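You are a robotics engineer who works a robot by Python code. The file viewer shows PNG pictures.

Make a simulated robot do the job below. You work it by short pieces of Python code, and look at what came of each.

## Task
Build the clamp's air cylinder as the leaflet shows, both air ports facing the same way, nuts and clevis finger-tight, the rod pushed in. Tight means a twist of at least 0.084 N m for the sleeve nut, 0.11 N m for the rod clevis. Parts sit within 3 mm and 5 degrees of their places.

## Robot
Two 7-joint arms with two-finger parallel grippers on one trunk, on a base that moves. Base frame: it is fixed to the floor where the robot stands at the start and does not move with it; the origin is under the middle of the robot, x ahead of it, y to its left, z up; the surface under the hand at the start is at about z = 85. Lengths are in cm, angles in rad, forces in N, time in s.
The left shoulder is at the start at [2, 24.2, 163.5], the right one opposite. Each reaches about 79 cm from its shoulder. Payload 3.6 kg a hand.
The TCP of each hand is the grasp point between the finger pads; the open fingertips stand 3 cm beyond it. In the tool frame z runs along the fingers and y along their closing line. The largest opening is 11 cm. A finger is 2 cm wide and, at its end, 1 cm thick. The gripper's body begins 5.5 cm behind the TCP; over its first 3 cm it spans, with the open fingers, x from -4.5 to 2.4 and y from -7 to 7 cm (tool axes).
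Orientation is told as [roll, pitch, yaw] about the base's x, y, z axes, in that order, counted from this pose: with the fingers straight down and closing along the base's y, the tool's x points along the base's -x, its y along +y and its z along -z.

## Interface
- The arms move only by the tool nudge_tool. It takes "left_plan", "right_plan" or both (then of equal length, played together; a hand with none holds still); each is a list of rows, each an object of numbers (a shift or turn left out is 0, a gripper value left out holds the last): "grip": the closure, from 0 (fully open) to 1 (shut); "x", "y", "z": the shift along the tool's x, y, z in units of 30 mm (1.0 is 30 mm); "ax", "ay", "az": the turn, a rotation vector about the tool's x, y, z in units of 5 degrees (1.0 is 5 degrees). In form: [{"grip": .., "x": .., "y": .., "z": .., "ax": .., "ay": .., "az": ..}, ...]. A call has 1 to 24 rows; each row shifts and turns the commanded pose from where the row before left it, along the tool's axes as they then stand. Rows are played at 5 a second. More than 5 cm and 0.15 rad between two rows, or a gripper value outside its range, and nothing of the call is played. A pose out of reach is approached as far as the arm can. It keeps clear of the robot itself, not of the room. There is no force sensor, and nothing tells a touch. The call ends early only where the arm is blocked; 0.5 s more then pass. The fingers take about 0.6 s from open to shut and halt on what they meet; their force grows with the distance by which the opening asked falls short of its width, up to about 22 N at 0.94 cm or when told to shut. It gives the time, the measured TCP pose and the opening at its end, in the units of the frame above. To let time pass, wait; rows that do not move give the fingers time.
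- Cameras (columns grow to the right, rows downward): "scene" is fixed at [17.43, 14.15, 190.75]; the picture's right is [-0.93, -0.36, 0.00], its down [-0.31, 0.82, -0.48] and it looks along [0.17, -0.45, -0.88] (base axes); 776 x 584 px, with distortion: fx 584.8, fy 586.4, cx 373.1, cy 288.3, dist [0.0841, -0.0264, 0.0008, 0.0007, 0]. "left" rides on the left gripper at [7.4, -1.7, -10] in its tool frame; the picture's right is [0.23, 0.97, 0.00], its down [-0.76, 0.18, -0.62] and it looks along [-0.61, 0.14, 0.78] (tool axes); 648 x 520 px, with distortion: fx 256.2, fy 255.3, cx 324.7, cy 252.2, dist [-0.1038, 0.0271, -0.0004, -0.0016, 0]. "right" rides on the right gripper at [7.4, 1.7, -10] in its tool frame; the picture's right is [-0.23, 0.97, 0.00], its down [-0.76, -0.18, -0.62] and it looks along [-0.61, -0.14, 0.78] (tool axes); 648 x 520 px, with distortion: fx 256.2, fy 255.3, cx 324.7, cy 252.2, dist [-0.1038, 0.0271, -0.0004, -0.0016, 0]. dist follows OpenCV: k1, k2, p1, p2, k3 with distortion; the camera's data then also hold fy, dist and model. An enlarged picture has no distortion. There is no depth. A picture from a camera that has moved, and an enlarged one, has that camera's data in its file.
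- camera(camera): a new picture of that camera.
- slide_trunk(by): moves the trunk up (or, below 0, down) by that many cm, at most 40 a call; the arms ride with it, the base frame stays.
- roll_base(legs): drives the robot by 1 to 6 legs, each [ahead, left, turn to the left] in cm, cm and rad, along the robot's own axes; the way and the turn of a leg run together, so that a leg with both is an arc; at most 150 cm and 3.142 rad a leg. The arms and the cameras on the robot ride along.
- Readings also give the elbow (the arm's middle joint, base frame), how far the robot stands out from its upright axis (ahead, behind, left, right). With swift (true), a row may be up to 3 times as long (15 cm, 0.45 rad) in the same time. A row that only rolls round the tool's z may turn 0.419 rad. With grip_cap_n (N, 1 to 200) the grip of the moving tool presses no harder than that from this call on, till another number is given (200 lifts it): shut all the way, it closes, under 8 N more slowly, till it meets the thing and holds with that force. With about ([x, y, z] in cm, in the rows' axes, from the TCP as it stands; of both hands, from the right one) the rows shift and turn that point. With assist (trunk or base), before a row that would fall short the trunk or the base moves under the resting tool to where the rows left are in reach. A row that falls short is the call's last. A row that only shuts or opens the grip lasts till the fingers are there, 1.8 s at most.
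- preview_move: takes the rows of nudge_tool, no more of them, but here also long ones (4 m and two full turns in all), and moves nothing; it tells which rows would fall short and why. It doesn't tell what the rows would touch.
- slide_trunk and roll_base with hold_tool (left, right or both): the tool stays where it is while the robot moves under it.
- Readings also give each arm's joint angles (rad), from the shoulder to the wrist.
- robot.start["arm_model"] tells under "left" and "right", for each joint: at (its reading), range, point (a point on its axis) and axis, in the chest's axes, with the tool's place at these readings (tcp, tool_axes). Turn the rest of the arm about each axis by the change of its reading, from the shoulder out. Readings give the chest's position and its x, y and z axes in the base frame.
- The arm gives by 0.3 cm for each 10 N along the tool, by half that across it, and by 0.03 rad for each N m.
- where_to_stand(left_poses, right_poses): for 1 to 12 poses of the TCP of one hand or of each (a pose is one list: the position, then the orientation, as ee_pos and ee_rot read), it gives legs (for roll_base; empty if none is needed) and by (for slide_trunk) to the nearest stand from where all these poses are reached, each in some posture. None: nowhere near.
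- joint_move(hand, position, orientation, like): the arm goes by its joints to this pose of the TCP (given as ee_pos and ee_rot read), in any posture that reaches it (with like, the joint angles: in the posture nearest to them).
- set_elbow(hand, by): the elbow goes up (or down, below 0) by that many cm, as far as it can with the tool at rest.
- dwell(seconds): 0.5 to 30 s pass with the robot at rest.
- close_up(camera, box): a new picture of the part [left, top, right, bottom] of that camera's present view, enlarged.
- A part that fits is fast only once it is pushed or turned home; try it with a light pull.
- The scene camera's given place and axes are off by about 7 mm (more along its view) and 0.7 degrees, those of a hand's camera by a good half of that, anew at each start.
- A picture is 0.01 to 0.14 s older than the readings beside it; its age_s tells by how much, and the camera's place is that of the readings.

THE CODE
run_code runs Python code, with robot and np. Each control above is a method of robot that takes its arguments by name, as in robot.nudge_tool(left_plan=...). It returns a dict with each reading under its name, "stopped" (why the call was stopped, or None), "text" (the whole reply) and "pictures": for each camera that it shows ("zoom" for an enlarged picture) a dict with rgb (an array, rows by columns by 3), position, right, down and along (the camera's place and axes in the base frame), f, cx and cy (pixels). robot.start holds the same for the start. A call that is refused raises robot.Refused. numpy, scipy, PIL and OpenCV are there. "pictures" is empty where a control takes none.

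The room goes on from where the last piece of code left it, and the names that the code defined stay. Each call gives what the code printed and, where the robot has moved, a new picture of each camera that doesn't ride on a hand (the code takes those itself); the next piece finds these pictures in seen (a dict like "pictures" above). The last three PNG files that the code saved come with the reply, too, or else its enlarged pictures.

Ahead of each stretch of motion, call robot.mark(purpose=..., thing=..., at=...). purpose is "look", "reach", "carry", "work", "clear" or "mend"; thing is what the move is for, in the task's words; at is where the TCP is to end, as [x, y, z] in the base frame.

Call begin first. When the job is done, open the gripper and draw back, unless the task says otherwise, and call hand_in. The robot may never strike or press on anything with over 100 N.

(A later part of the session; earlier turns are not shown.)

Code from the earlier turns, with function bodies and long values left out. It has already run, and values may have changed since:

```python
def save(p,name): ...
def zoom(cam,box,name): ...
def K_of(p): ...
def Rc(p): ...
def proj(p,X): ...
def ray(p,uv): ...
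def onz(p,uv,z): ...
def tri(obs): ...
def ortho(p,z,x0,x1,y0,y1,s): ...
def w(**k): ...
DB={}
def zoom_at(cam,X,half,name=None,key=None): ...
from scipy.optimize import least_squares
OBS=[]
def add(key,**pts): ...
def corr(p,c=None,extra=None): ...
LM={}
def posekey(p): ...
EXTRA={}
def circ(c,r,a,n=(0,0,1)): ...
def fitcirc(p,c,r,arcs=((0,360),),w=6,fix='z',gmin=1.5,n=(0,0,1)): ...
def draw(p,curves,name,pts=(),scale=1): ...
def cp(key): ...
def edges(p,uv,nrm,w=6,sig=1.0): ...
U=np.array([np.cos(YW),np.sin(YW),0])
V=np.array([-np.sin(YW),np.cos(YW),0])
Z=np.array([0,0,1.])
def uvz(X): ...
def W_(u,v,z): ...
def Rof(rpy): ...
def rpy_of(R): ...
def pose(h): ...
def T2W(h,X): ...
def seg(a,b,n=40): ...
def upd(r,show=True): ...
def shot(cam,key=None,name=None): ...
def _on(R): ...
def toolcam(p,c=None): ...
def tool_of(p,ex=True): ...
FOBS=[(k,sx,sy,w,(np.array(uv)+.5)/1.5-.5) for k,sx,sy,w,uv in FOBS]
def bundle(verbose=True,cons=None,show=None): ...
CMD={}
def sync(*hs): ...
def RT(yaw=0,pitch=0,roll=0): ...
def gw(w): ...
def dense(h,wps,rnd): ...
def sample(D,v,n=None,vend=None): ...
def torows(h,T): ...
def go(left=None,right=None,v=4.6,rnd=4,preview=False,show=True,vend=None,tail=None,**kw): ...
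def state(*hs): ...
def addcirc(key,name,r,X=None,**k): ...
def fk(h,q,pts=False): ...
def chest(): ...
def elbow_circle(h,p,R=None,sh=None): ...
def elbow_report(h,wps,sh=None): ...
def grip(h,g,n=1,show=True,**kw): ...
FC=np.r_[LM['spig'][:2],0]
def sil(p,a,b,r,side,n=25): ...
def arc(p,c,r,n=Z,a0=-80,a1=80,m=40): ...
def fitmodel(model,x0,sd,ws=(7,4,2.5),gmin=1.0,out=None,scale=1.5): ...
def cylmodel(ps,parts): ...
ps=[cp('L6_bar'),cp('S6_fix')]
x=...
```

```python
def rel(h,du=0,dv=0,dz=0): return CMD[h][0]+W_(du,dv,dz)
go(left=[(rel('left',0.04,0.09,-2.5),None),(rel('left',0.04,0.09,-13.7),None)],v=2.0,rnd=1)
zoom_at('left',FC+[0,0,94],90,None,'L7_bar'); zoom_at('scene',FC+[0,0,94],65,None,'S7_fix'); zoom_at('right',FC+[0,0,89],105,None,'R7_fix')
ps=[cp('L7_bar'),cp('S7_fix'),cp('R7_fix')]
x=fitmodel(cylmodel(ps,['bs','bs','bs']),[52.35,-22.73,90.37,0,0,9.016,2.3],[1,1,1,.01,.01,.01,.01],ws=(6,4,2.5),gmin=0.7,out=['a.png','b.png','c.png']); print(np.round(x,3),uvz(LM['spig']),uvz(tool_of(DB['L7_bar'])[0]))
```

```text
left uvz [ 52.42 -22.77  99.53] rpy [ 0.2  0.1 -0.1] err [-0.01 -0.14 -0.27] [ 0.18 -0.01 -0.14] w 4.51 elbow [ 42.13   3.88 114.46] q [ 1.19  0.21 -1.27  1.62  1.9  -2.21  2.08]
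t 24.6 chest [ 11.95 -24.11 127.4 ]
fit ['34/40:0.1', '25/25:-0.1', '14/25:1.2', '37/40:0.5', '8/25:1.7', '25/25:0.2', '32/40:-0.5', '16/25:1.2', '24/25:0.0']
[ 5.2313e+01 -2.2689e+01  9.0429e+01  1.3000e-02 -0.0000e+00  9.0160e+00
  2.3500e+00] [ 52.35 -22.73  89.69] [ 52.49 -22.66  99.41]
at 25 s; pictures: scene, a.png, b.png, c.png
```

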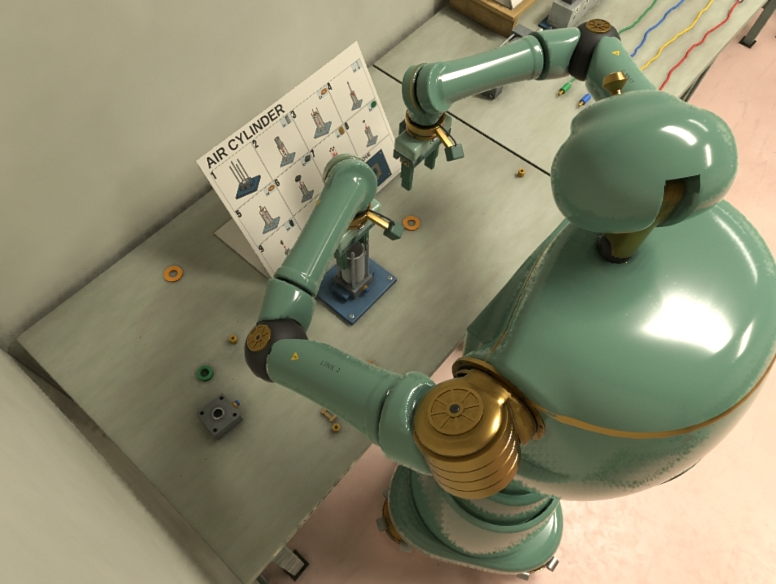

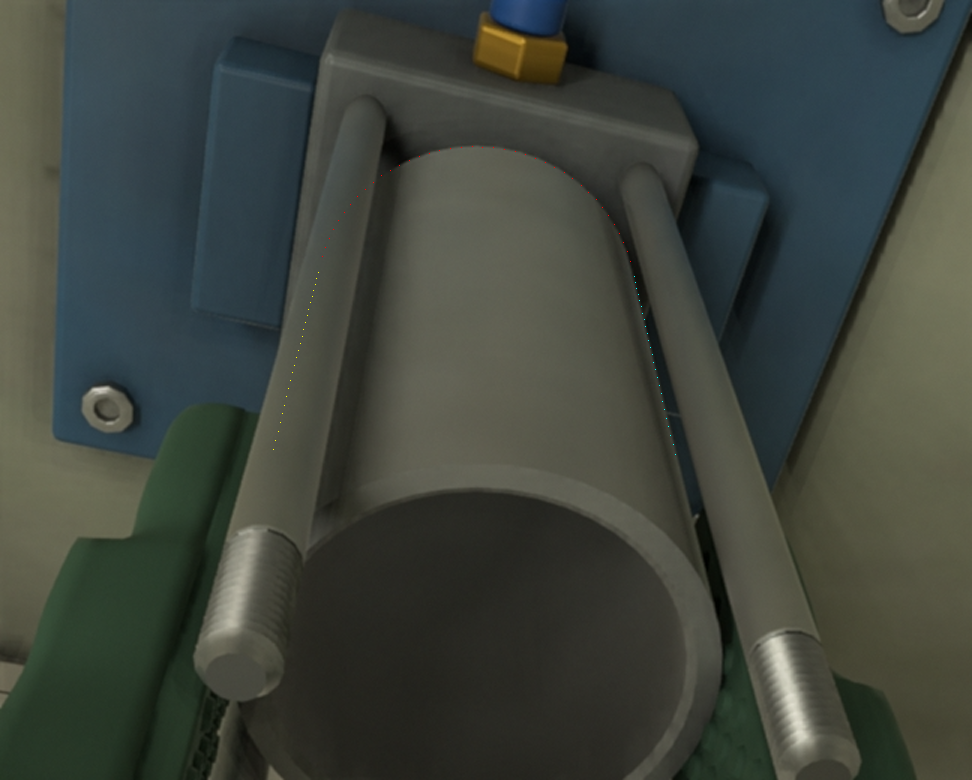

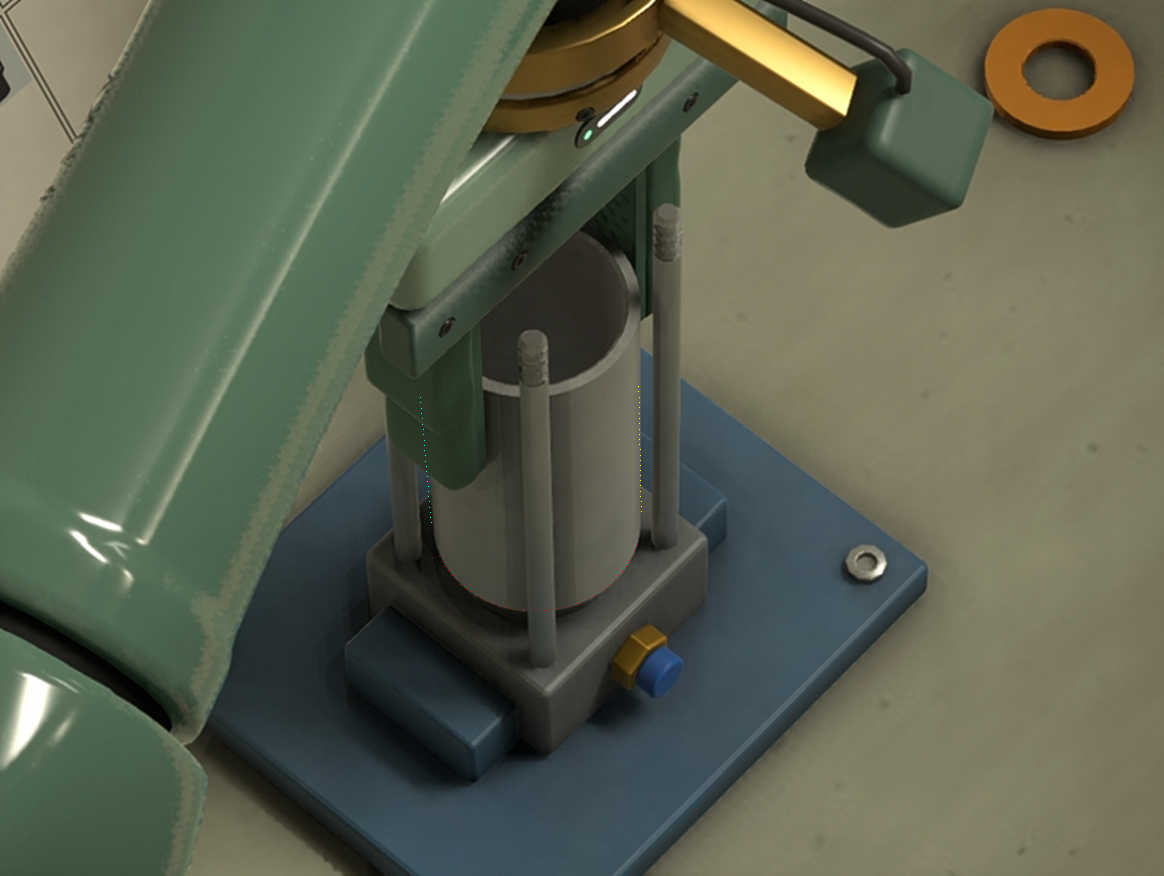

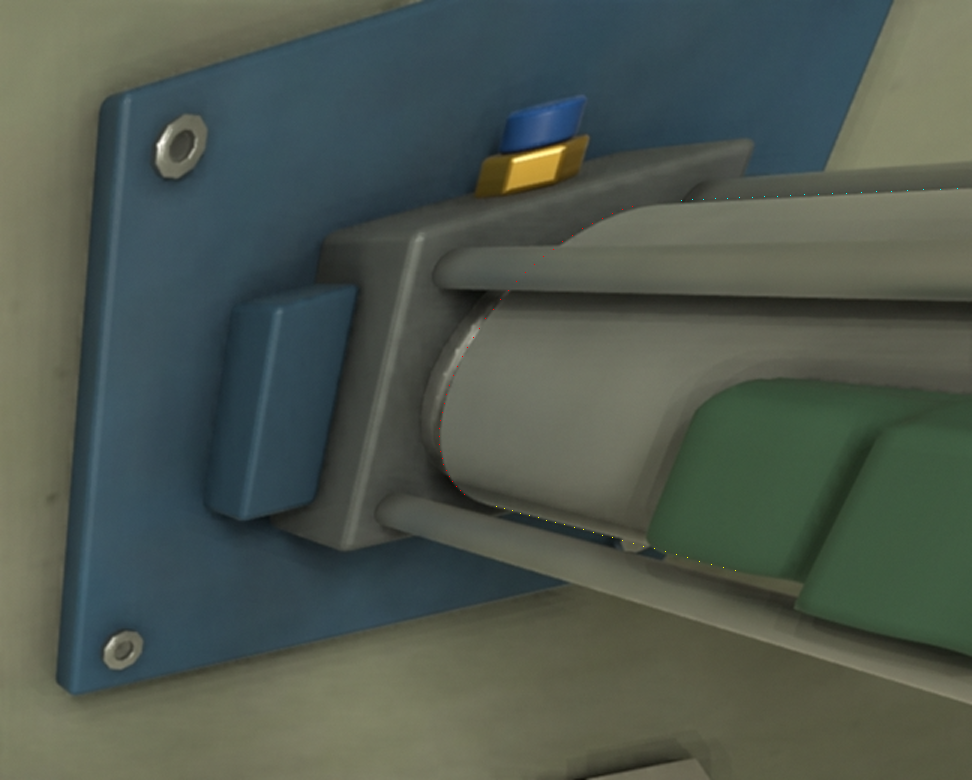

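```python
p=cp('S_fix')
def z_on_axis(p,uv,xy):
    v=ray(p,uv); o=p['position']; t=((np.array(xy[:2])-o[:2])@v[:2])/(v[:2]@v[:2]); return o[2]+t*v[2]
print('cap top',z_on_axis(p,(397,409),LM['tNL']),z_on_axis(p,(478,332),LM['tNR']),z_on_axis(cp('R7_fix'),(306,178),LM['tNR']))
go(left=[(rel('left',0.03,-0.02,-1.65),None)],v=0.45)
zoom_at('left',FC+[0,0,94],90,None,'L8_bar'); zoom_at('scene',FC+[0,0,94],65,None,'S8_fix'); zoom_at('right',FC+[0,0,89],105,None,'R8_fix')
ps=[cp('L8_bar'),cp('S8_fix'),cp('R8_fix')]
x=fitmodel(cylmodel(ps,['bt','bt','b']),[52.35,-22.73,89.2,0,0,9.016,2.3],[1,1,1,.003,.003,.003,.003],ws=(6,4,2.5),gmin=0.7,out=['a.png','b.png','c.png'],scale=1); print(np.round(x,3),uvz(tool_of(DB['L8_bar'])[0]))
```

```text
cap top 89.22921001949507 89.20123094441631 89.5400997364717
left uvz [ 52.62 -22.74  98.35] rpy [ 0.1  0.1 -0.1] err [ 0.15 -0.09  0.2 ] [ 0.07  0.03 -0.14] w 4.51 elbow [ 41.88   4.06 113.62] q [ 1.16  0.21 -1.27  1.6   1.86 -2.19  2.04]
t 26.0 chest [ 11.93 -24.17 127.57]
fit ['18/40:-0.2', '33/40:0.2', '35/40:0.1', '28/40:-1.1', '20/40:0.2']
[ 5.2351e+01 -2.2651e+01  8.9357e+01 -6.0000e-03 -1.0000e-03  9.0160e+00
  2.3000e+00] [ 52.6  -22.6   98.21]
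at 26 s; pictures: scene, a.png, b.png, c.png
```

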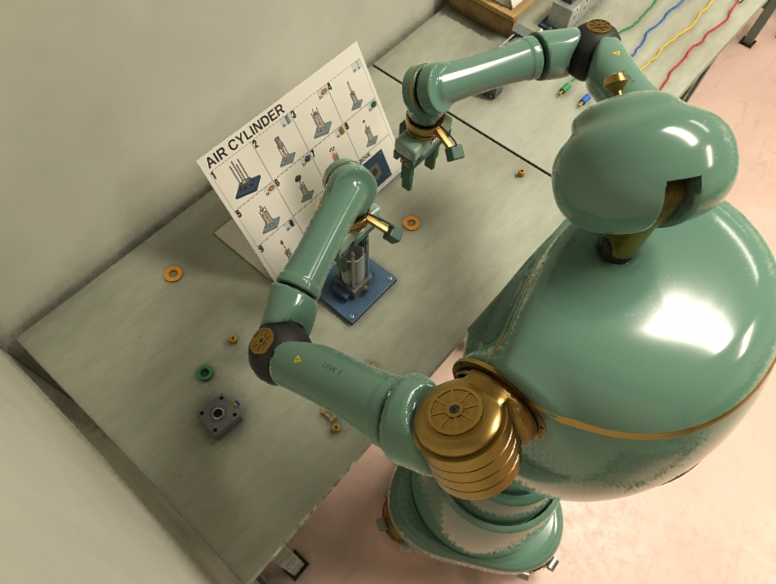

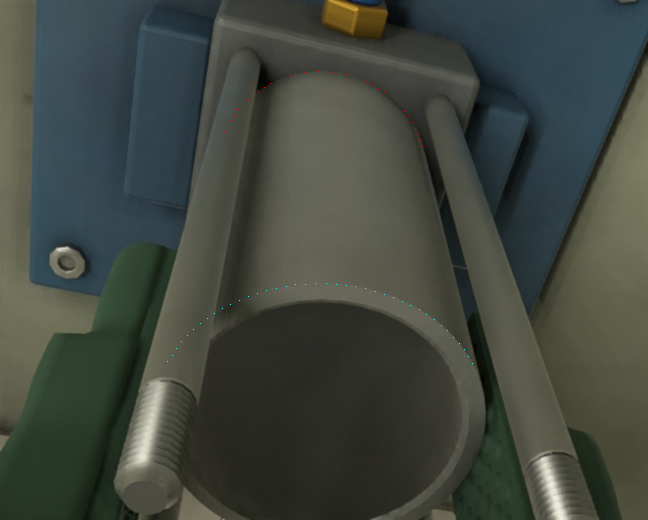

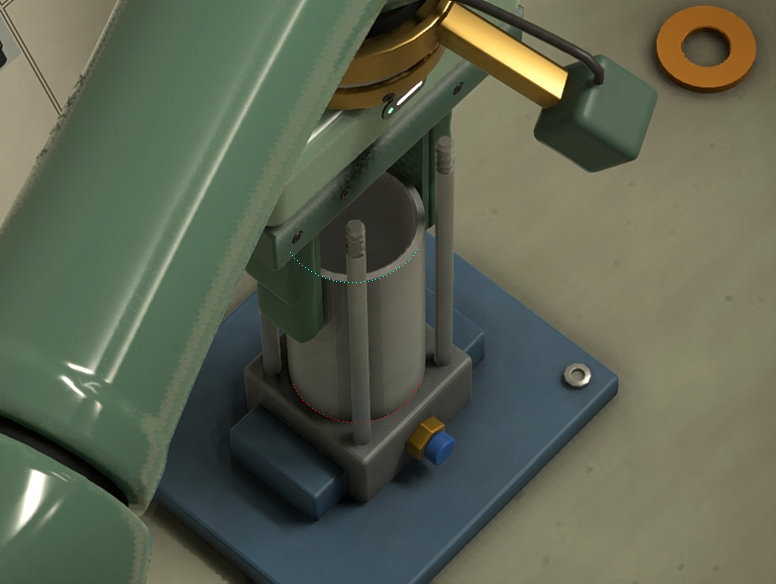

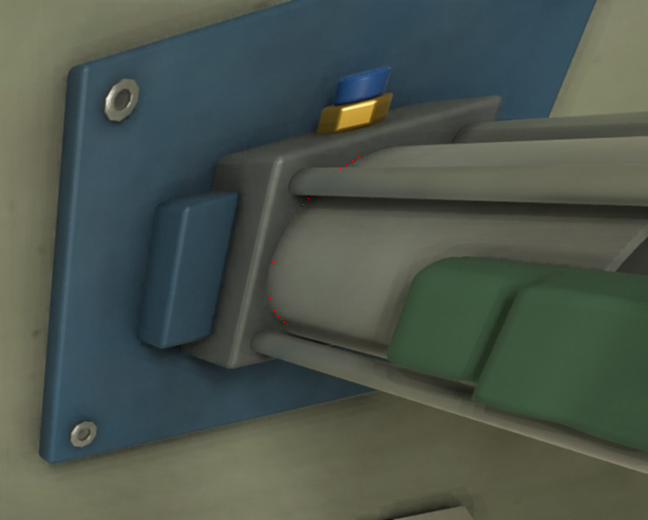

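```python
robot.mark(purpose='clear',thing='barrel',at=np.round(FC+[0,0,107],1).tolist())
grip('left',gw(6.2),show=False)
ROD=LM['rodtip'].copy()
robot.mark(purpose='reach',thing='bumper ring (right hand) and piston rod (left hand)',at=np.round(np.r_[LM['ringR'][:2],88.0],1).tolist())
wl=[(rel('left',0,0,9.6),None),(np.r_[ROD[:2],107.]-4*V,RT(0),gw(4.5)),(np.r_[ROD[:2],104.5],RT(0),gw(4.5))]
wr=[(np.r_[LM['ringR'][:2],89.7],RT(0),gw(5.2))]
elbow_report('left',[(wl[-1][0],None),(np.r_[ROD[:2],98],None)])
go(left=wl,right=wr,v=4.0,rnd=2.5)
zoom_at('right',LM['ringR'],80,'a.png','R9_ring'); zoom_at('left',ROD-[0,0,6],80,'b.png','L9_rod'); zoom_at('scene',FC+[0,0,94],65,'c.png','S9_fix');
```

```text
[ 51.92  -4.14 104.5 ] dist 38.4 r 23.2 centre [ 34.81  -2.24 125.25] max v 20.8 min z 102.2
[51.92 -4.14 98.  ] dist 39.6 r 22.7 centre [ 34.7   -2.22 121.72] max v 20.4 min z 99.8
left uvz [ 52.06  -4.1  104.22] rpy [ 0.2  0.2 -0.1] err [ 0.14  0.04 -0.28] [ 0.24  0.15 -0.08] w 4.49 elbow [ 36.18  19.38 117.33] q [ 1.18  0.75 -1.11  1.95  2.13 -2.28  1.91]
right uvz [ 53.27 -43.04  89.59] rpy [-0.2 -0.1 -0.3] err [-0.13 -0.05 -0.11] [-0.23  0.03 -0.26] w 5.27 elbow [ 36.76 -65.93 115.34] q [ 1.16  0.69 -1.51  1.71  1.66 -1.65  1.55]
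t 29.2 chest [ 12.05 -24.11 127.46]
at 29 s; pictures: scene, a.png, b.png, c.png
```

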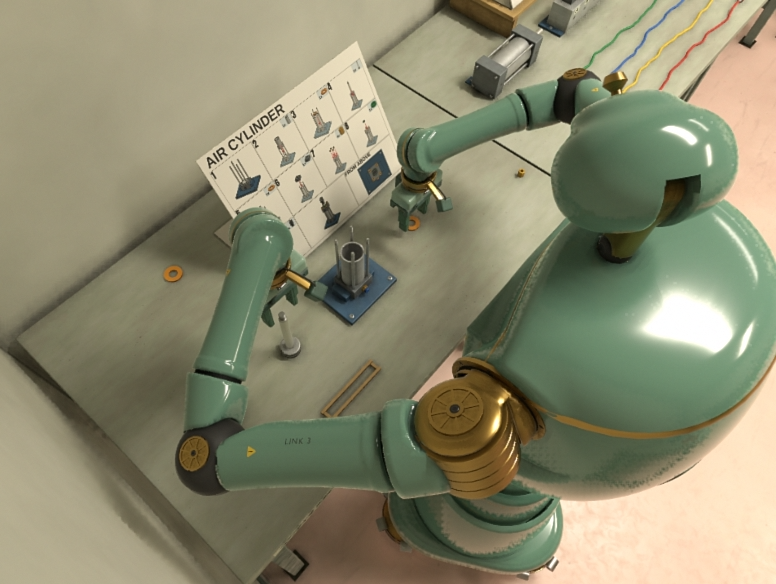

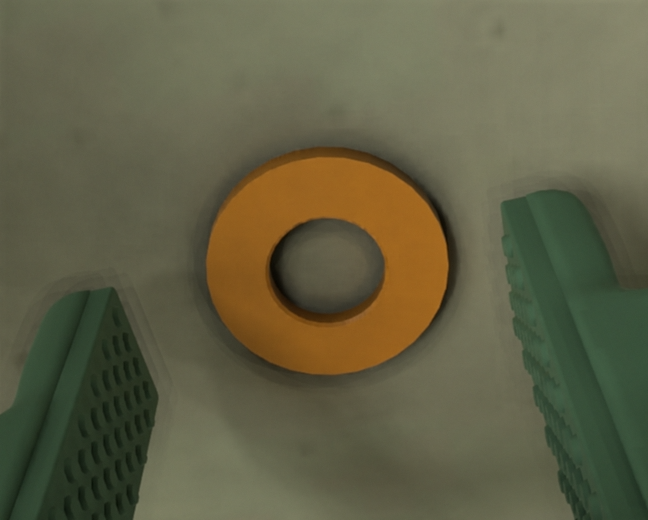

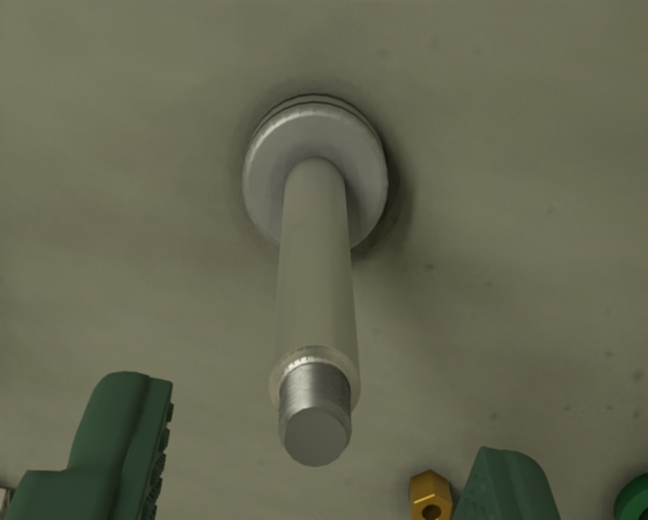

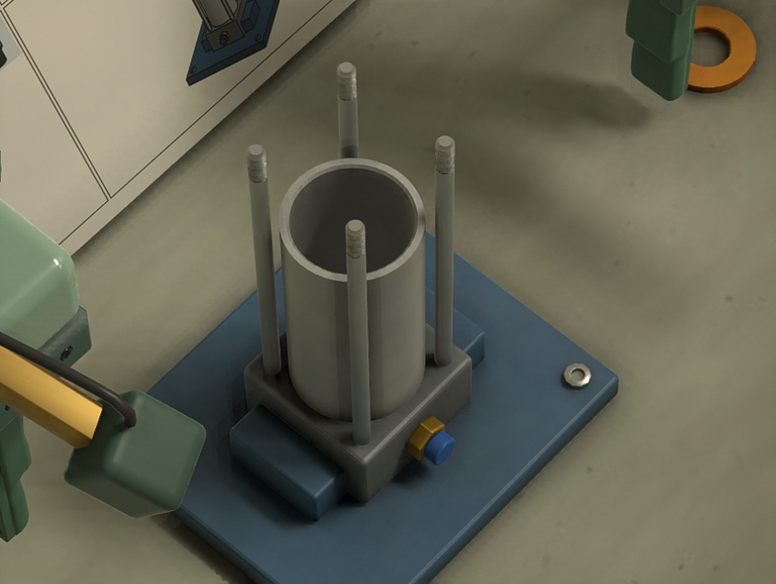

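```python
addcirc('R9_ring','ringR',1.83,X=onz(cp('R9_ring'),(327,268),85.41),w=4,arcs=((-130,90),))
addcirc('L9_rod','rodtip',0.48,X=onz(cp('L9_rod'),(315,435),100.48),w=4)
FOBS+=[('R9_ring',1,-1,5.24,np.array((113,287.))),('R9_ring',-1,-1,5.24,np.array((158,397.))),('R9_ring',1,1,5.24,np.array((501,201.))),('L9_rod',1,-1,4.5,np.array((173,381.))),('L9_rod',1,1,4.5,np.array((480,446.)))]
bundle(show=['spig','tFL','ringR','rodtip','fing','nut1'])
ps=[cp('R9_ring')]
def ringmodel(ps):
    def m(x):
        c=W_(*x[:3]); o=[]
        for p in ps: o+=[(p,arc(p,c,x[3],Z,60,300)),(p,arc(p,c,x[4],Z,-100,100)),(p,arc(p,c-[0,0,x[5]],x[3],Z,-50,50)),(p,arc(p,c-[0,0,x[5]],x[4],Z,140,220))]
        return o
    return m
x=fitmodel(ringmodel(ps),[*uvz(LM['ringR']),1.83,0.9,0.4],[1,1,.01,.2,.2,.3],ws=(5,3,2.5),out=['a.png']); print(np.round(x,3),'tcp',uvz(tool_of(DB['R9_ring'])[0]),'cmd',uvz(CMD['right'][0]))
print('left tcp',uvz(tool_of(DB['L9_rod'])[0]),'cmd',uvz(CMD['left'][0]))
```

```text
R9_ring ringR [ 53.67 -42.96  85.41] r 1.871 e 0.14 n 74 [326.7 273.4]
L9_rod rodtip [ 52.    -4.1  100.48] r 0.478 e 0.18 n 58 [314.8 433.4]
R0_fix bNR(-0.3,-2.2) rms 0.65
finger res [[1.5, -0.1], [0.1, -1.8], [-0.2, 0.2], [-1.0, -0.3], [-0.7, 0.8], [-0.9, -0.6], [0.3, -1.0], [0.6, 2.1], [0.7, -0.6], [0.7, -0.1], [-1.2, 1.4], [-1.4, -0.1], [2.0, 0.1]]
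scene [-0.002  -0.0113  0.005  -0.1869  0.3486 -1.2637] sd [0.001 0.001 0.001 0.145 0.15  0.13 ]
left [-1.00e-04 -2.90e-03 -2.00e-04  9.82e-02 -3.06e-01 -8.03e-02] sd [0.001 0.001 0.001 0.023 0.053 0.092]
right [-0.003   0.0009 -0.0028  0.0112  0.0424  0.5459] sd [0.001 0.001 0.001 0.022 0.053 0.091]
extra rms [0.0006 0.0007 0.0006 0.0734 0.0454 0.0412]
fing [0.97 0.09 2.95] [0.01 0.02 0.08]
nut1 [61.54  2.08 86.66] [0.07 0.04 0.12]
ringR [ 53.46 -42.97  85.45] [0.06 0.05 0.13]
rodtip [ 51.95  -4.12 100.5 ] [0.05 0.05 0.12]
spig [ 52.39 -22.72  89.7 ] [0.05 0.03 0.12]
tFL [ 54.41 -20.67 102.46] [0.05 0.03 0.11]
fit ['40/40:0.2', '40/40:0.0', '37/40:0.0', '37/40:0.0']
[ 53.444 -42.966  85.45    1.861   0.9     0.321] tcp [ 53.25 -43.05  89.7 ] cmd [ 53.4  -42.99  89.7 ]
left tcp [ 52.13  -4.08 104.25] cmd [ 51.92  -4.14 104.5 ]
at 29 s; pictures: a.png
```

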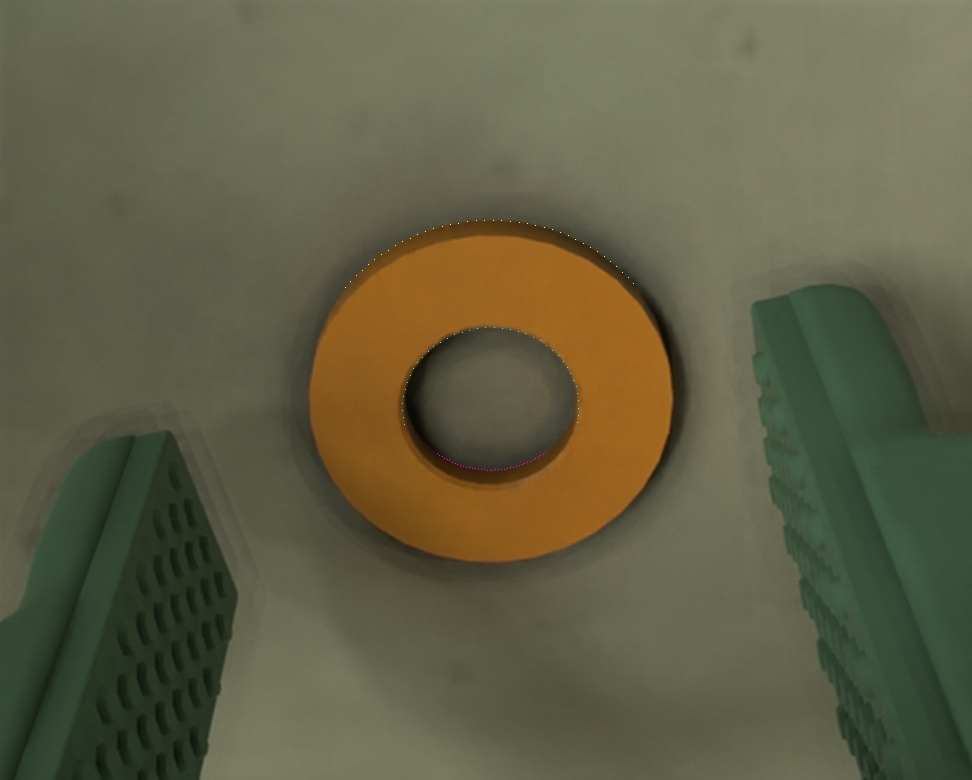

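```python
go(left=[(rel('left',-0.15,-0.03,-6.24),None,gw(3.2))],right=[(rel('right',0.19,0.08,-1.65),RT(0),gw(4.7))],v={'left':1.8,'right':0.5},tail={'left':[1.0],'right':[1.0]})
zoom_at('right',LM['ringR'],80,'a.png','R10_ring'); zoom_at('left',ROD-[0,0,5],100,'b.png','L10_rod');
for h,k in (('left','L10_rod'),('right','R10_ring')): print(uvz(tool_of(DB[k])[0]),uvz(CMD[h][0]))
```

```text
left uvz [51.95 -4.18 98.01] rpy [ 0.   0.1 -0. ] err [ 0.19 -0.01 -0.25] [ 0.04  0.11 -0.03] w 1.55 elbow [ 34.62  18.76 113.21] q [ 0.99  0.72 -1.06  1.9   1.89 -2.18  1.78]
right uvz [ 53.44 -42.95  88.02] rpy [ 0.   0.1 -0. ] err [-0.15 -0.05 -0.03] [ 0.04  0.11 -0.03] w 3.51 elbow [ 36.86 -65.54 114.66] q [ 1.13  0.67 -1.51  1.66  1.62 -1.61  1.51]
t 31.6 chest [ 12.05 -24.08 127.49]
[52.01 -4.1  97.94] [51.77 -4.17 98.26]
[ 53.67 -42.88  88.07] [ 53.59 -42.91  88.05]
at 32 s; pictures: scene, a.png, b.png
```

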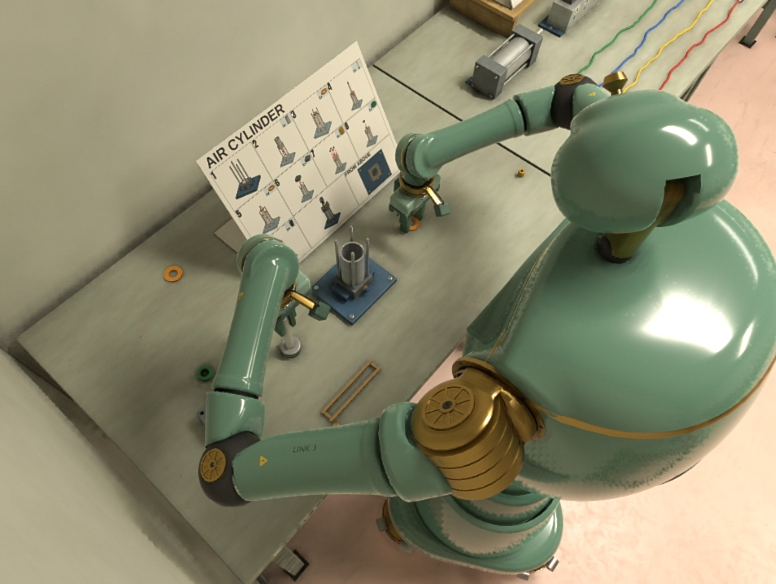

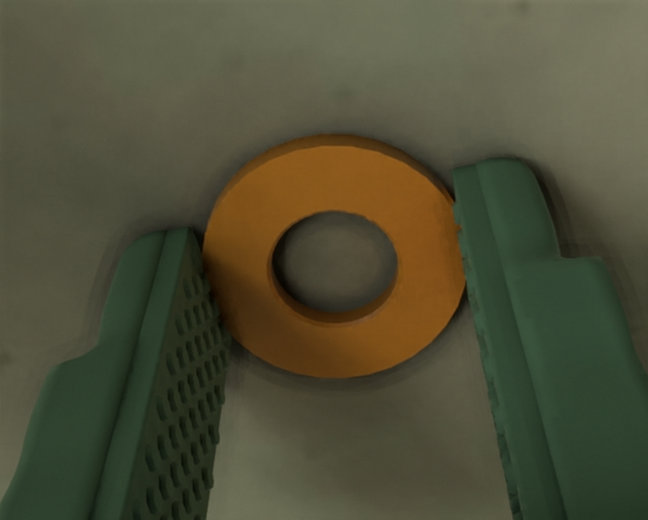

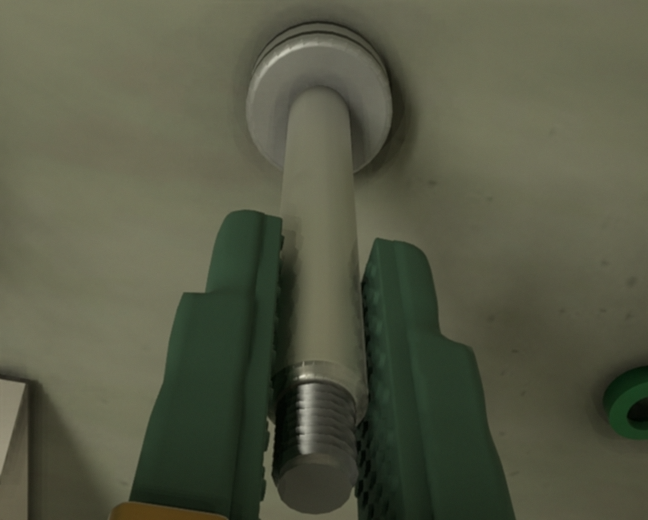

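```python
FC=np.r_[LM['spig'][:2],0]
robot.mark(purpose='carry',thing='first bumper ring',at=np.round(FC+[0,0,101.5],1).tolist())
wr=[(rel('right',0,0,5),None),(FC+[0,0,108.5]-7*V,RT(0)),(FC+[0,0,108.5],RT(0)),(FC+[0,0,106.3],RT(0))]
go(right=wr,v=3.5,rnd=2.5)
zoom_at('right',FC+[0,0,101.5],95,'a.png','R11_ring'); zoom_at('scene',FC+[0,0,99],65,'b.png','S11_fix');
```

```text
right uvz [ 52.32 -22.82 106.17] rpy [ 0.   0.1 -0. ] err [-0.08 -0.1  -0.13] [ 0.04  0.11 -0.03] w 3.51 elbow [ 44.87 -50.88 125.32] q [ 1.58  0.18 -1.56  1.6   2.12 -1.91  2.03]
t 34.4 chest [ 11.88 -24.12 127.65]
at 34 s; pictures: scene, a.png, b.png
```

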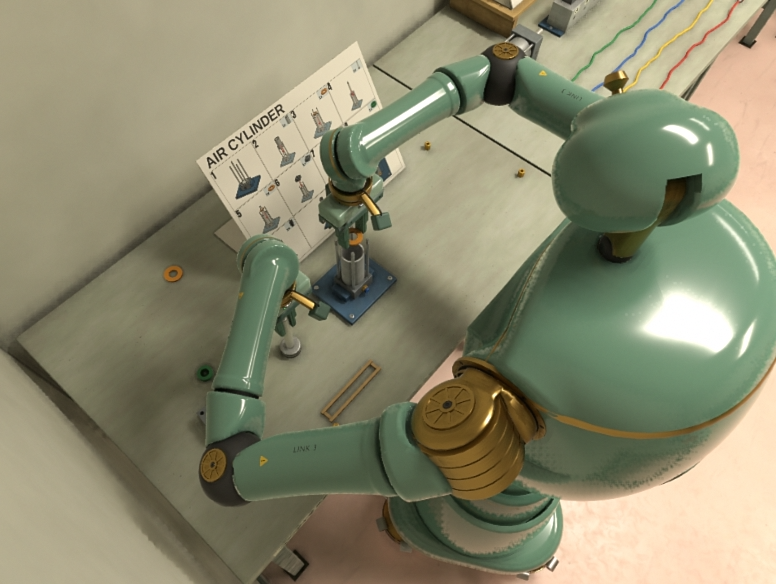

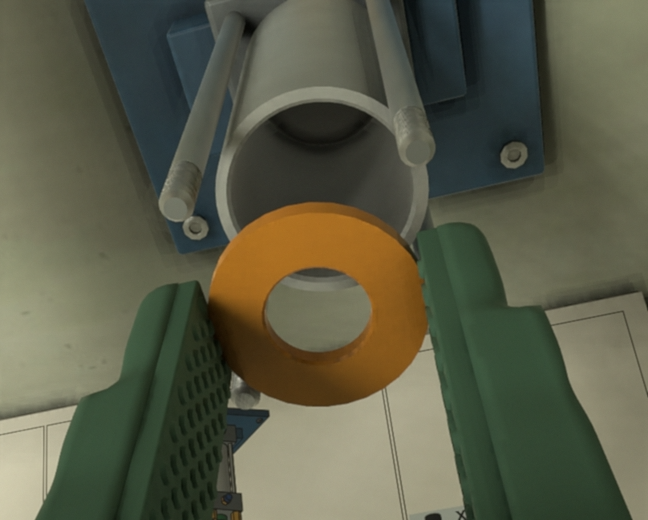

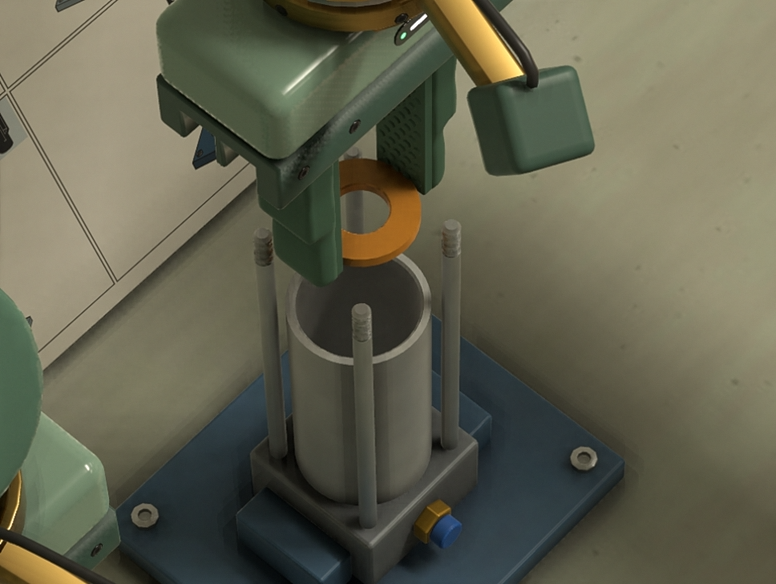

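```python
add('R11_ring',bFR=(196,228.5),bFL=(513.5,155),tNR=(175,209.5),tNL=(417.5,152.5))
add('L7_bar',tNR=(233.5/1.5,679/1.5),bFR=(107/1.5,408/1.5)); add('L8_bar',tNR=(146,496.5),bFR=(67,262))
bundle(show=['spig','tFL','tNR','ringR','fing'])
def ringmodel2(specs):
    def m(x):
        c=W_(*x[:3]); n=x[3]*U+x[4]*V+Z; n/=np.linalg.norm(n); o=[]
        for p,arcs in specs:
            for (r,dz,a0,a1) in arcs: o.append((p,arc(p,c+n*dz,r,n,a0,a1,max(8,int(abs(a1-a0)/4)))))
        return o
    return m
pr,pS=cp('R11_ring'),cp('S11_fix')
x=fitmodel(ringmodel2([(pr,[(1.861,0,120,240),(1.861,-.33,-50,50),(0.9,0,-90,90),(0.9,-.33,140,220)]),(pS,[(1.861,0,110,190),(1.861,-.33,-10,70),(0.9,0,0,90)])]),[52.35,-22.8,103.6,0,0],[1,1,1,.1,.1],ws=(9,4,2.5),out=['a.png','b.png']); print('ring',np.round(x,3),'tcp',uvz(tool_of(DB['R11_ring'])[0]))
xr=x
x=fitmodel(ringmodel2([(pr,[(2.3,0,-60,60),(2.0,-.1,-80,80)]),(pS,[(2.3,0,-60,-10),(2.3,0,15,70),(2.0,-.1,-70,-10),(2.0,-.1,15,70)])]),[52.38,-22.72,98.3,0,0],[1,1,1,.003,.003],ws=(6,3,2.5),out=['c.png']); print('rim',np.round(x,3))
```

```text
R0_fix bNR(-0.3,-2.2) rms 0.63
finger res [[1.9, -0.1], [0.4, -1.9], [-0.3, -0.0], [-1.1, -0.5], [-0.9, 1.0], [-1.1, -0.3], [0.4, -1.0], [0.6, 2.2], [0.5, -0.4], [0.6, 0.1], [-1.1, 1.4], [-1.4, -0.1], [2.2, 0.1]]
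scene [-0.0015 -0.0113  0.0051 -0.1773  0.3089 -1.2819] sd [0.001 0.001 0.001 0.14  0.145 0.129]
left [-0.000e+00 -3.300e-03 -3.000e-04  8.960e-02 -3.043e-01 -9.480e-02] sd [0.001 0.001 0.001 0.021 0.053 0.092]
right [-0.0029  0.0009 -0.0029  0.0128  0.0393  0.5414] sd [0.001 0.001 0.001 0.02  0.053 0.09 ]
extra rms [0.0006 0.0007 0.0006 0.0664 0.0528 0.0531]
fing [0.97 0.1  2.95] [0.01 0.02 0.08]
ringR [ 53.44 -42.96  85.45] [0.05 0.05 0.12]
spig [ 52.37 -22.71  89.72] [0.05 0.03 0.12]
tFL [ 54.39 -20.66 102.48] [0.05 0.03 0.11]
tNR [ 50.32 -24.75 102.48] [0.05 0.03 0.11]
fit ['30/30:-0.2', '25/25:0.0', '37/45:0.3', '20/20:0.3', '14/20:0.0', '20/20:-0.6', '22/22:-0.1']
ring [ 5.22290e+01 -2.27560e+01  1.03641e+02 -1.30000e-02 -3.00000e-03] tcp [ 52.25 -22.76 106.26]
fit ['24/30:0.9', '27/40:-0.5', '12/12:0.5', '13/13:-0.2', '15/15:-0.1', '13/13:-0.4']
rim [ 52.39  -22.702  98.274   0.      0.   ]
at 34 s; pictures: a.png, b.png, c.png
```

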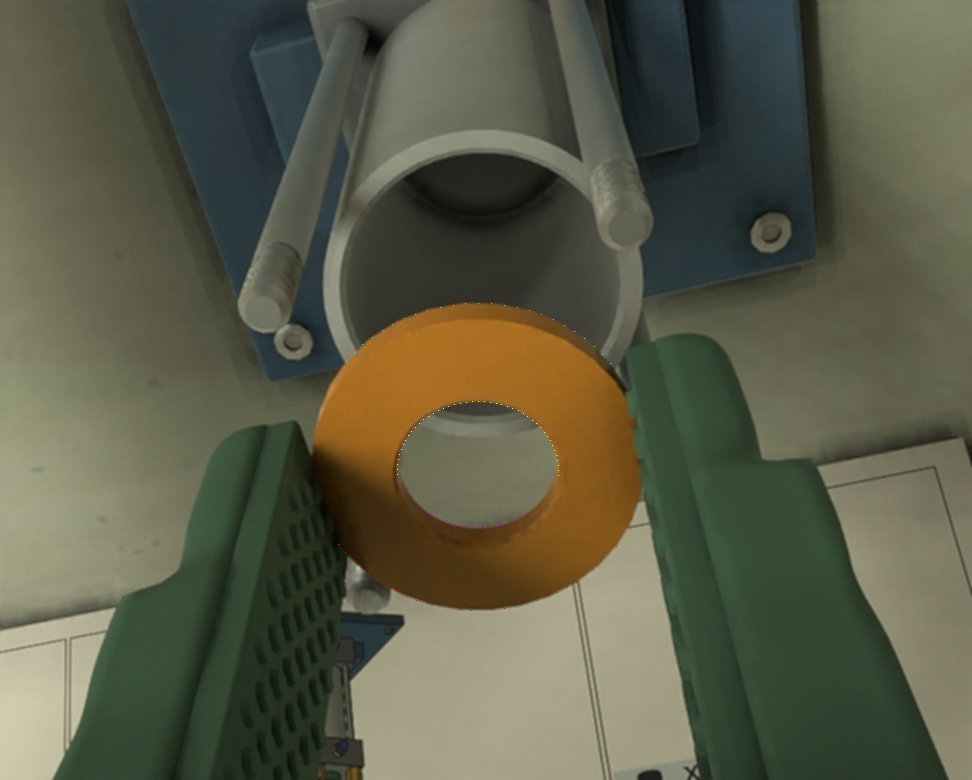

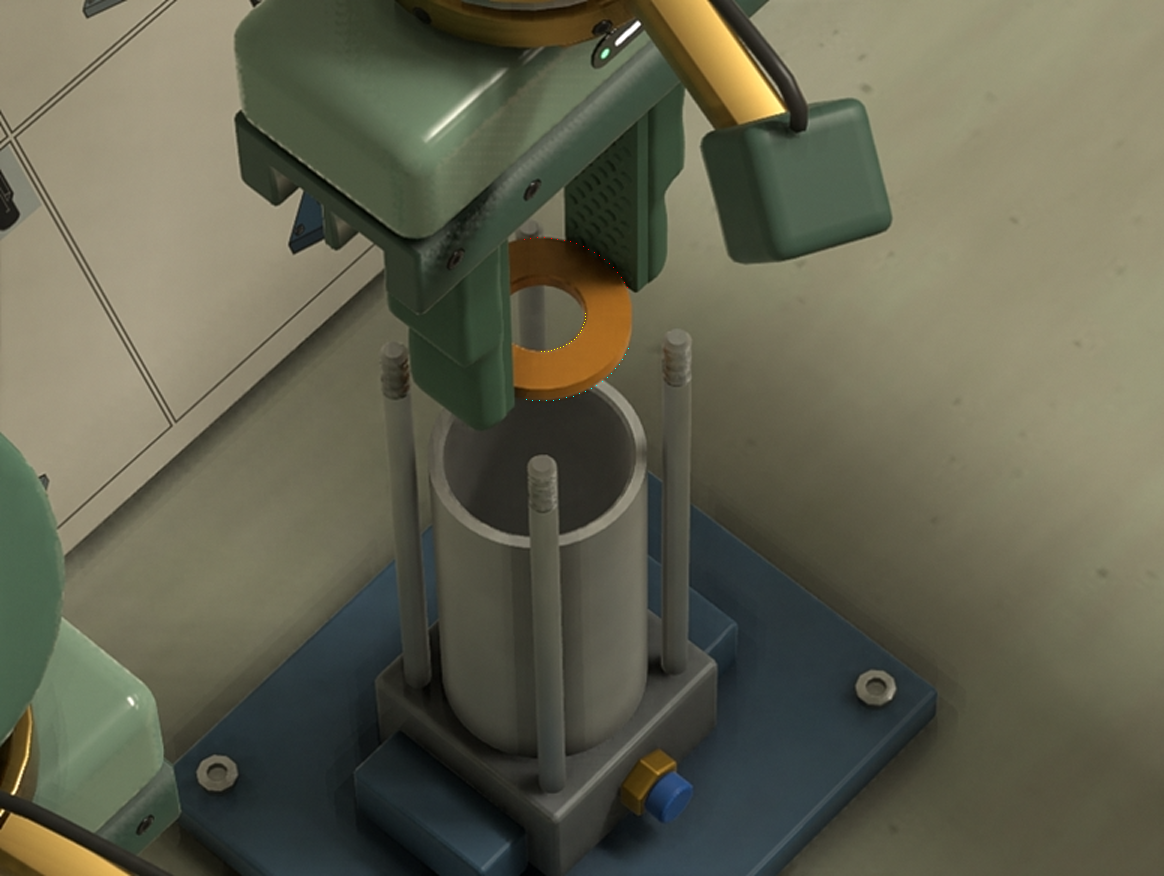

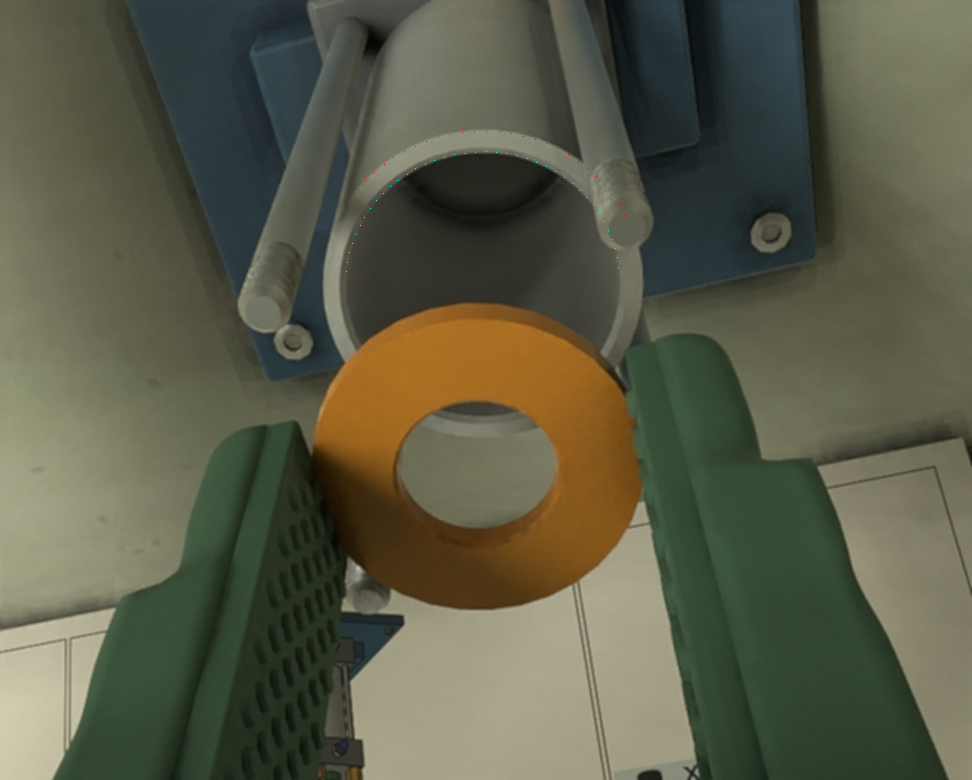

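```python
go(right=[(rel('right',0.15,0.05,-4.86),None)],v=1.5)
zoom_at('right',FC+[0,0,98.5],75,None,'R12_ring'); zoom_at('scene',FC+[0,0,97],65,None,'S12_fix')
pr,pS=cp('R12_ring'),cp('S12_fix')
x=fitmodel(ringmodel2([(pr,[(1.861,0,120,240),(1.861,-.33,-20,40),(0.9,0,-90,90),(0.9,-.33,140,220)]),(pS,[(1.861,0,110,190),(1.861,-.33,15,70),(0.9,0,15,90)])]),[52.38,-22.7,98.78,0,0],[1,1,1,.1,.1],ws=(6,4,2.5),out=['a.png','b.png']); print('ring',np.round(x,3),'tcp',uvz(tool_of(DB['R12_ring'])[0]))
x=fitmodel(ringmodel2([(pr,[(2.3,0,-25,40)]),(pS,[(2.3,0,-30,-10),(2.3,0,15,70)])]),[52.38,-22.72,98.27,0,0],[1,1,.01,.003,.003],ws=(6,3,2.5)); print('rim',np.round(x,3))
```

```text
right uvz [ 52.52 -22.72 101.34] rpy [ 0.   0.1 -0.1] err [-0.02 -0.05 -0.1 ] [ 0.04  0.11 -0.14] w 3.51 elbow [ 44.43 -50.68 121.96] q [ 1.48  0.17 -1.57  1.57  1.99 -1.86  1.99]
t 35.9 chest [ 11.95 -24.09 127.36]
fit ['6/30:0.4', '9/15:0.5', '6/45:-0.2', '8/20:-0.8', '14/20:0.4', '10/13:-0.4', '15/18:-0.7']
ring [ 5.2168e+01 -2.2624e+01  9.9222e+01  5.3000e-02  4.0000e-02] tcp [ 52.63 -22.83 101.43]
fit ['0/16:0.0', '5/8:-0.0', '11/13:-0.0']
rim [ 52.401 -22.683  98.27    0.      0.   ]
at 36 s; pictures: scene, a.png, b.png
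```

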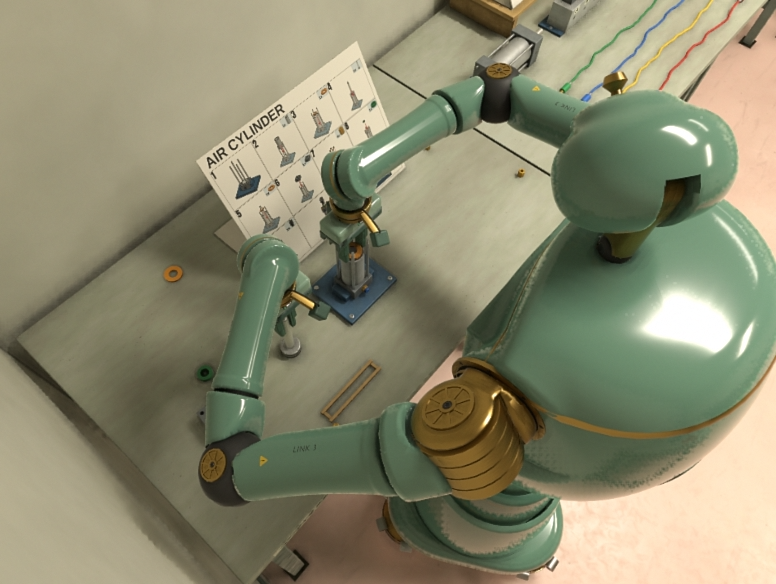

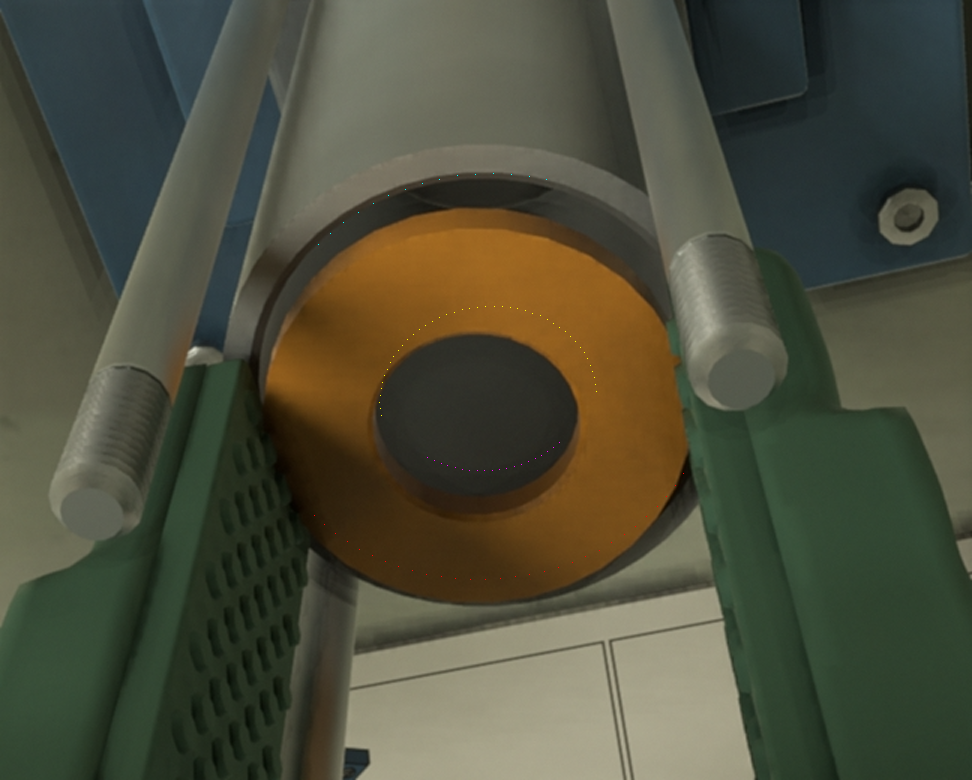

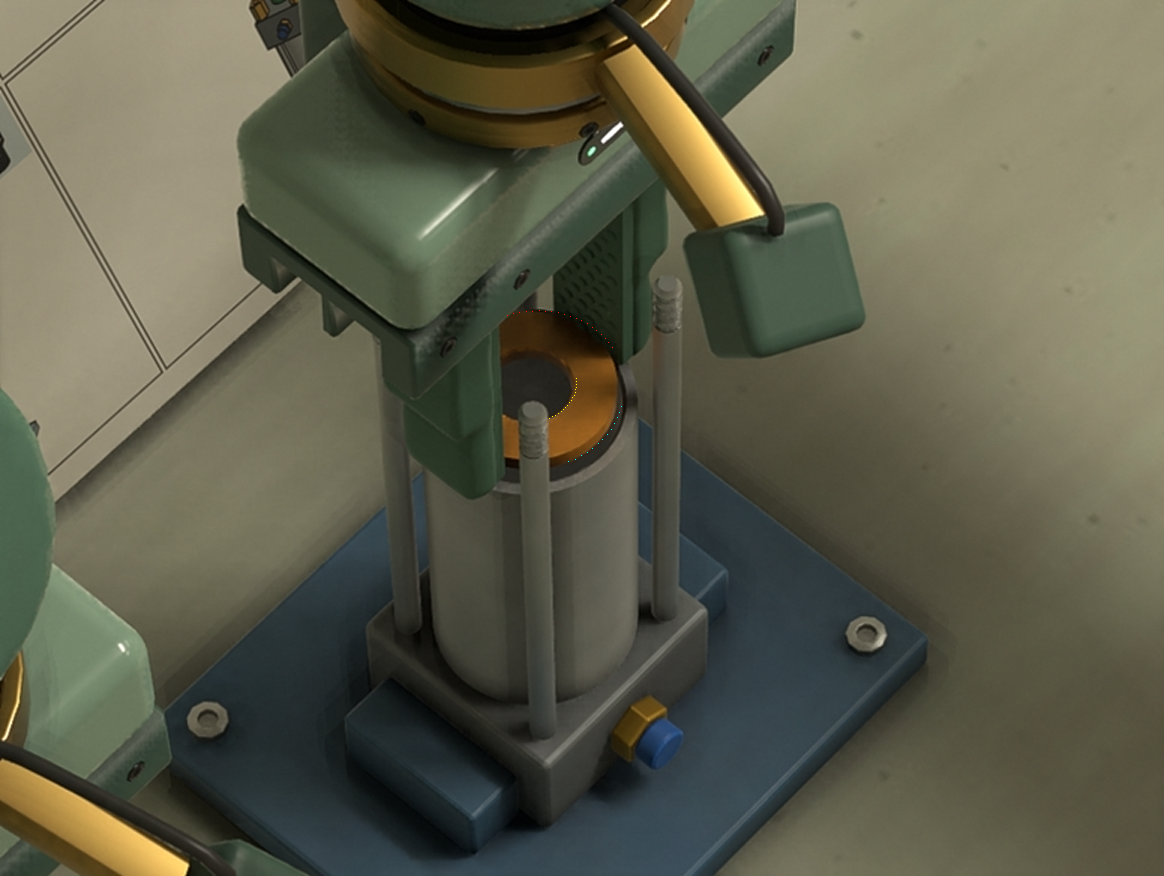

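```python
def locate(key,verbose=True,**pts):
    p=DB[key]; names=list(pts); uv=np.array([pts[n] for n in names],float); X=np.array([LM[n] for n in names])
    sg=np.r_[[0.0012]*3,[0.1,0.1,0.06]]
    f=lambda e:np.r_[(proj(corr(p,None,e),X)-uv).ravel()/0.9,e/sg]
    s=least_squares(f,np.zeros(6),loss='soft_l1',f_scale=2,x_scale=sg); EXTRA[posekey(p)]=s.x
    if verbose: print(key,'extra',np.round(s.x,4),'res',np.round(s.fun[:-6]*.9,1))
    add(key,**pts)
def s15(*uv): return tuple((np.array(uv)+.5)/1.5-.5)
locate('R12_ring',tNR=s15(87,512),tNL=s15(741,379),bFL=s15(908,216))
pr,pS=cp('R12_ring'),cp('S12_fix')
x=fitmodel(ringmodel2([(pr,[(1.861,0,120,240),(1.861,-.33,-20,40),(0.9,0,-90,90),(0.9,-.33,140,220)]),(pS,[(1.861,0,110,190),(1.861,-.33,15,70),(0.9,0,15,90)])]),[52.42,-22.7,98.78,0,0],[1,1,1,.03,.03],ws=(9,4,2.5),out=['a.png']); print('ring',np.round(x,3),'tcp',uvz(tool_of(DB['R12_ring'])[0]))
x=fitmodel(ringmodel2([(pr,[(2.3,0,-25,40)]),(pS,[(2.3,0,-30,-10),(2.3,0,15,70)])]),[52.38,-22.72,98.27,0,0],[1,1,.01,.003,.003],ws=(6,3,2.5),gmin=.6); print('rim',np.round(x,3))
```

```text
R12_ring extra [-0.0004 -0.0003 -0.001  -0.1183  0.1125 -0.0965] res [ 0.5  0.9 -0.6 -0.9  0.4 -0.2]
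fit ['19/30:-0.0', '15/15:-0.9', '40/45:0.1', '20/20:0.0', '14/20:0.5', '13/13:0.1', '18/18:0.5']
ring [ 5.2434e+01 -2.2760e+01  9.8753e+01 -1.8000e-02 -9.0000e-03] tcp [ 52.47 -22.76 101.33]
fit ['15/16:-0.2', '5/8:0.3', '11/13:0.5']
rim [ 52.419 -22.691  98.27   -0.      0.   ]
at 36 s; pictures: a.png
```

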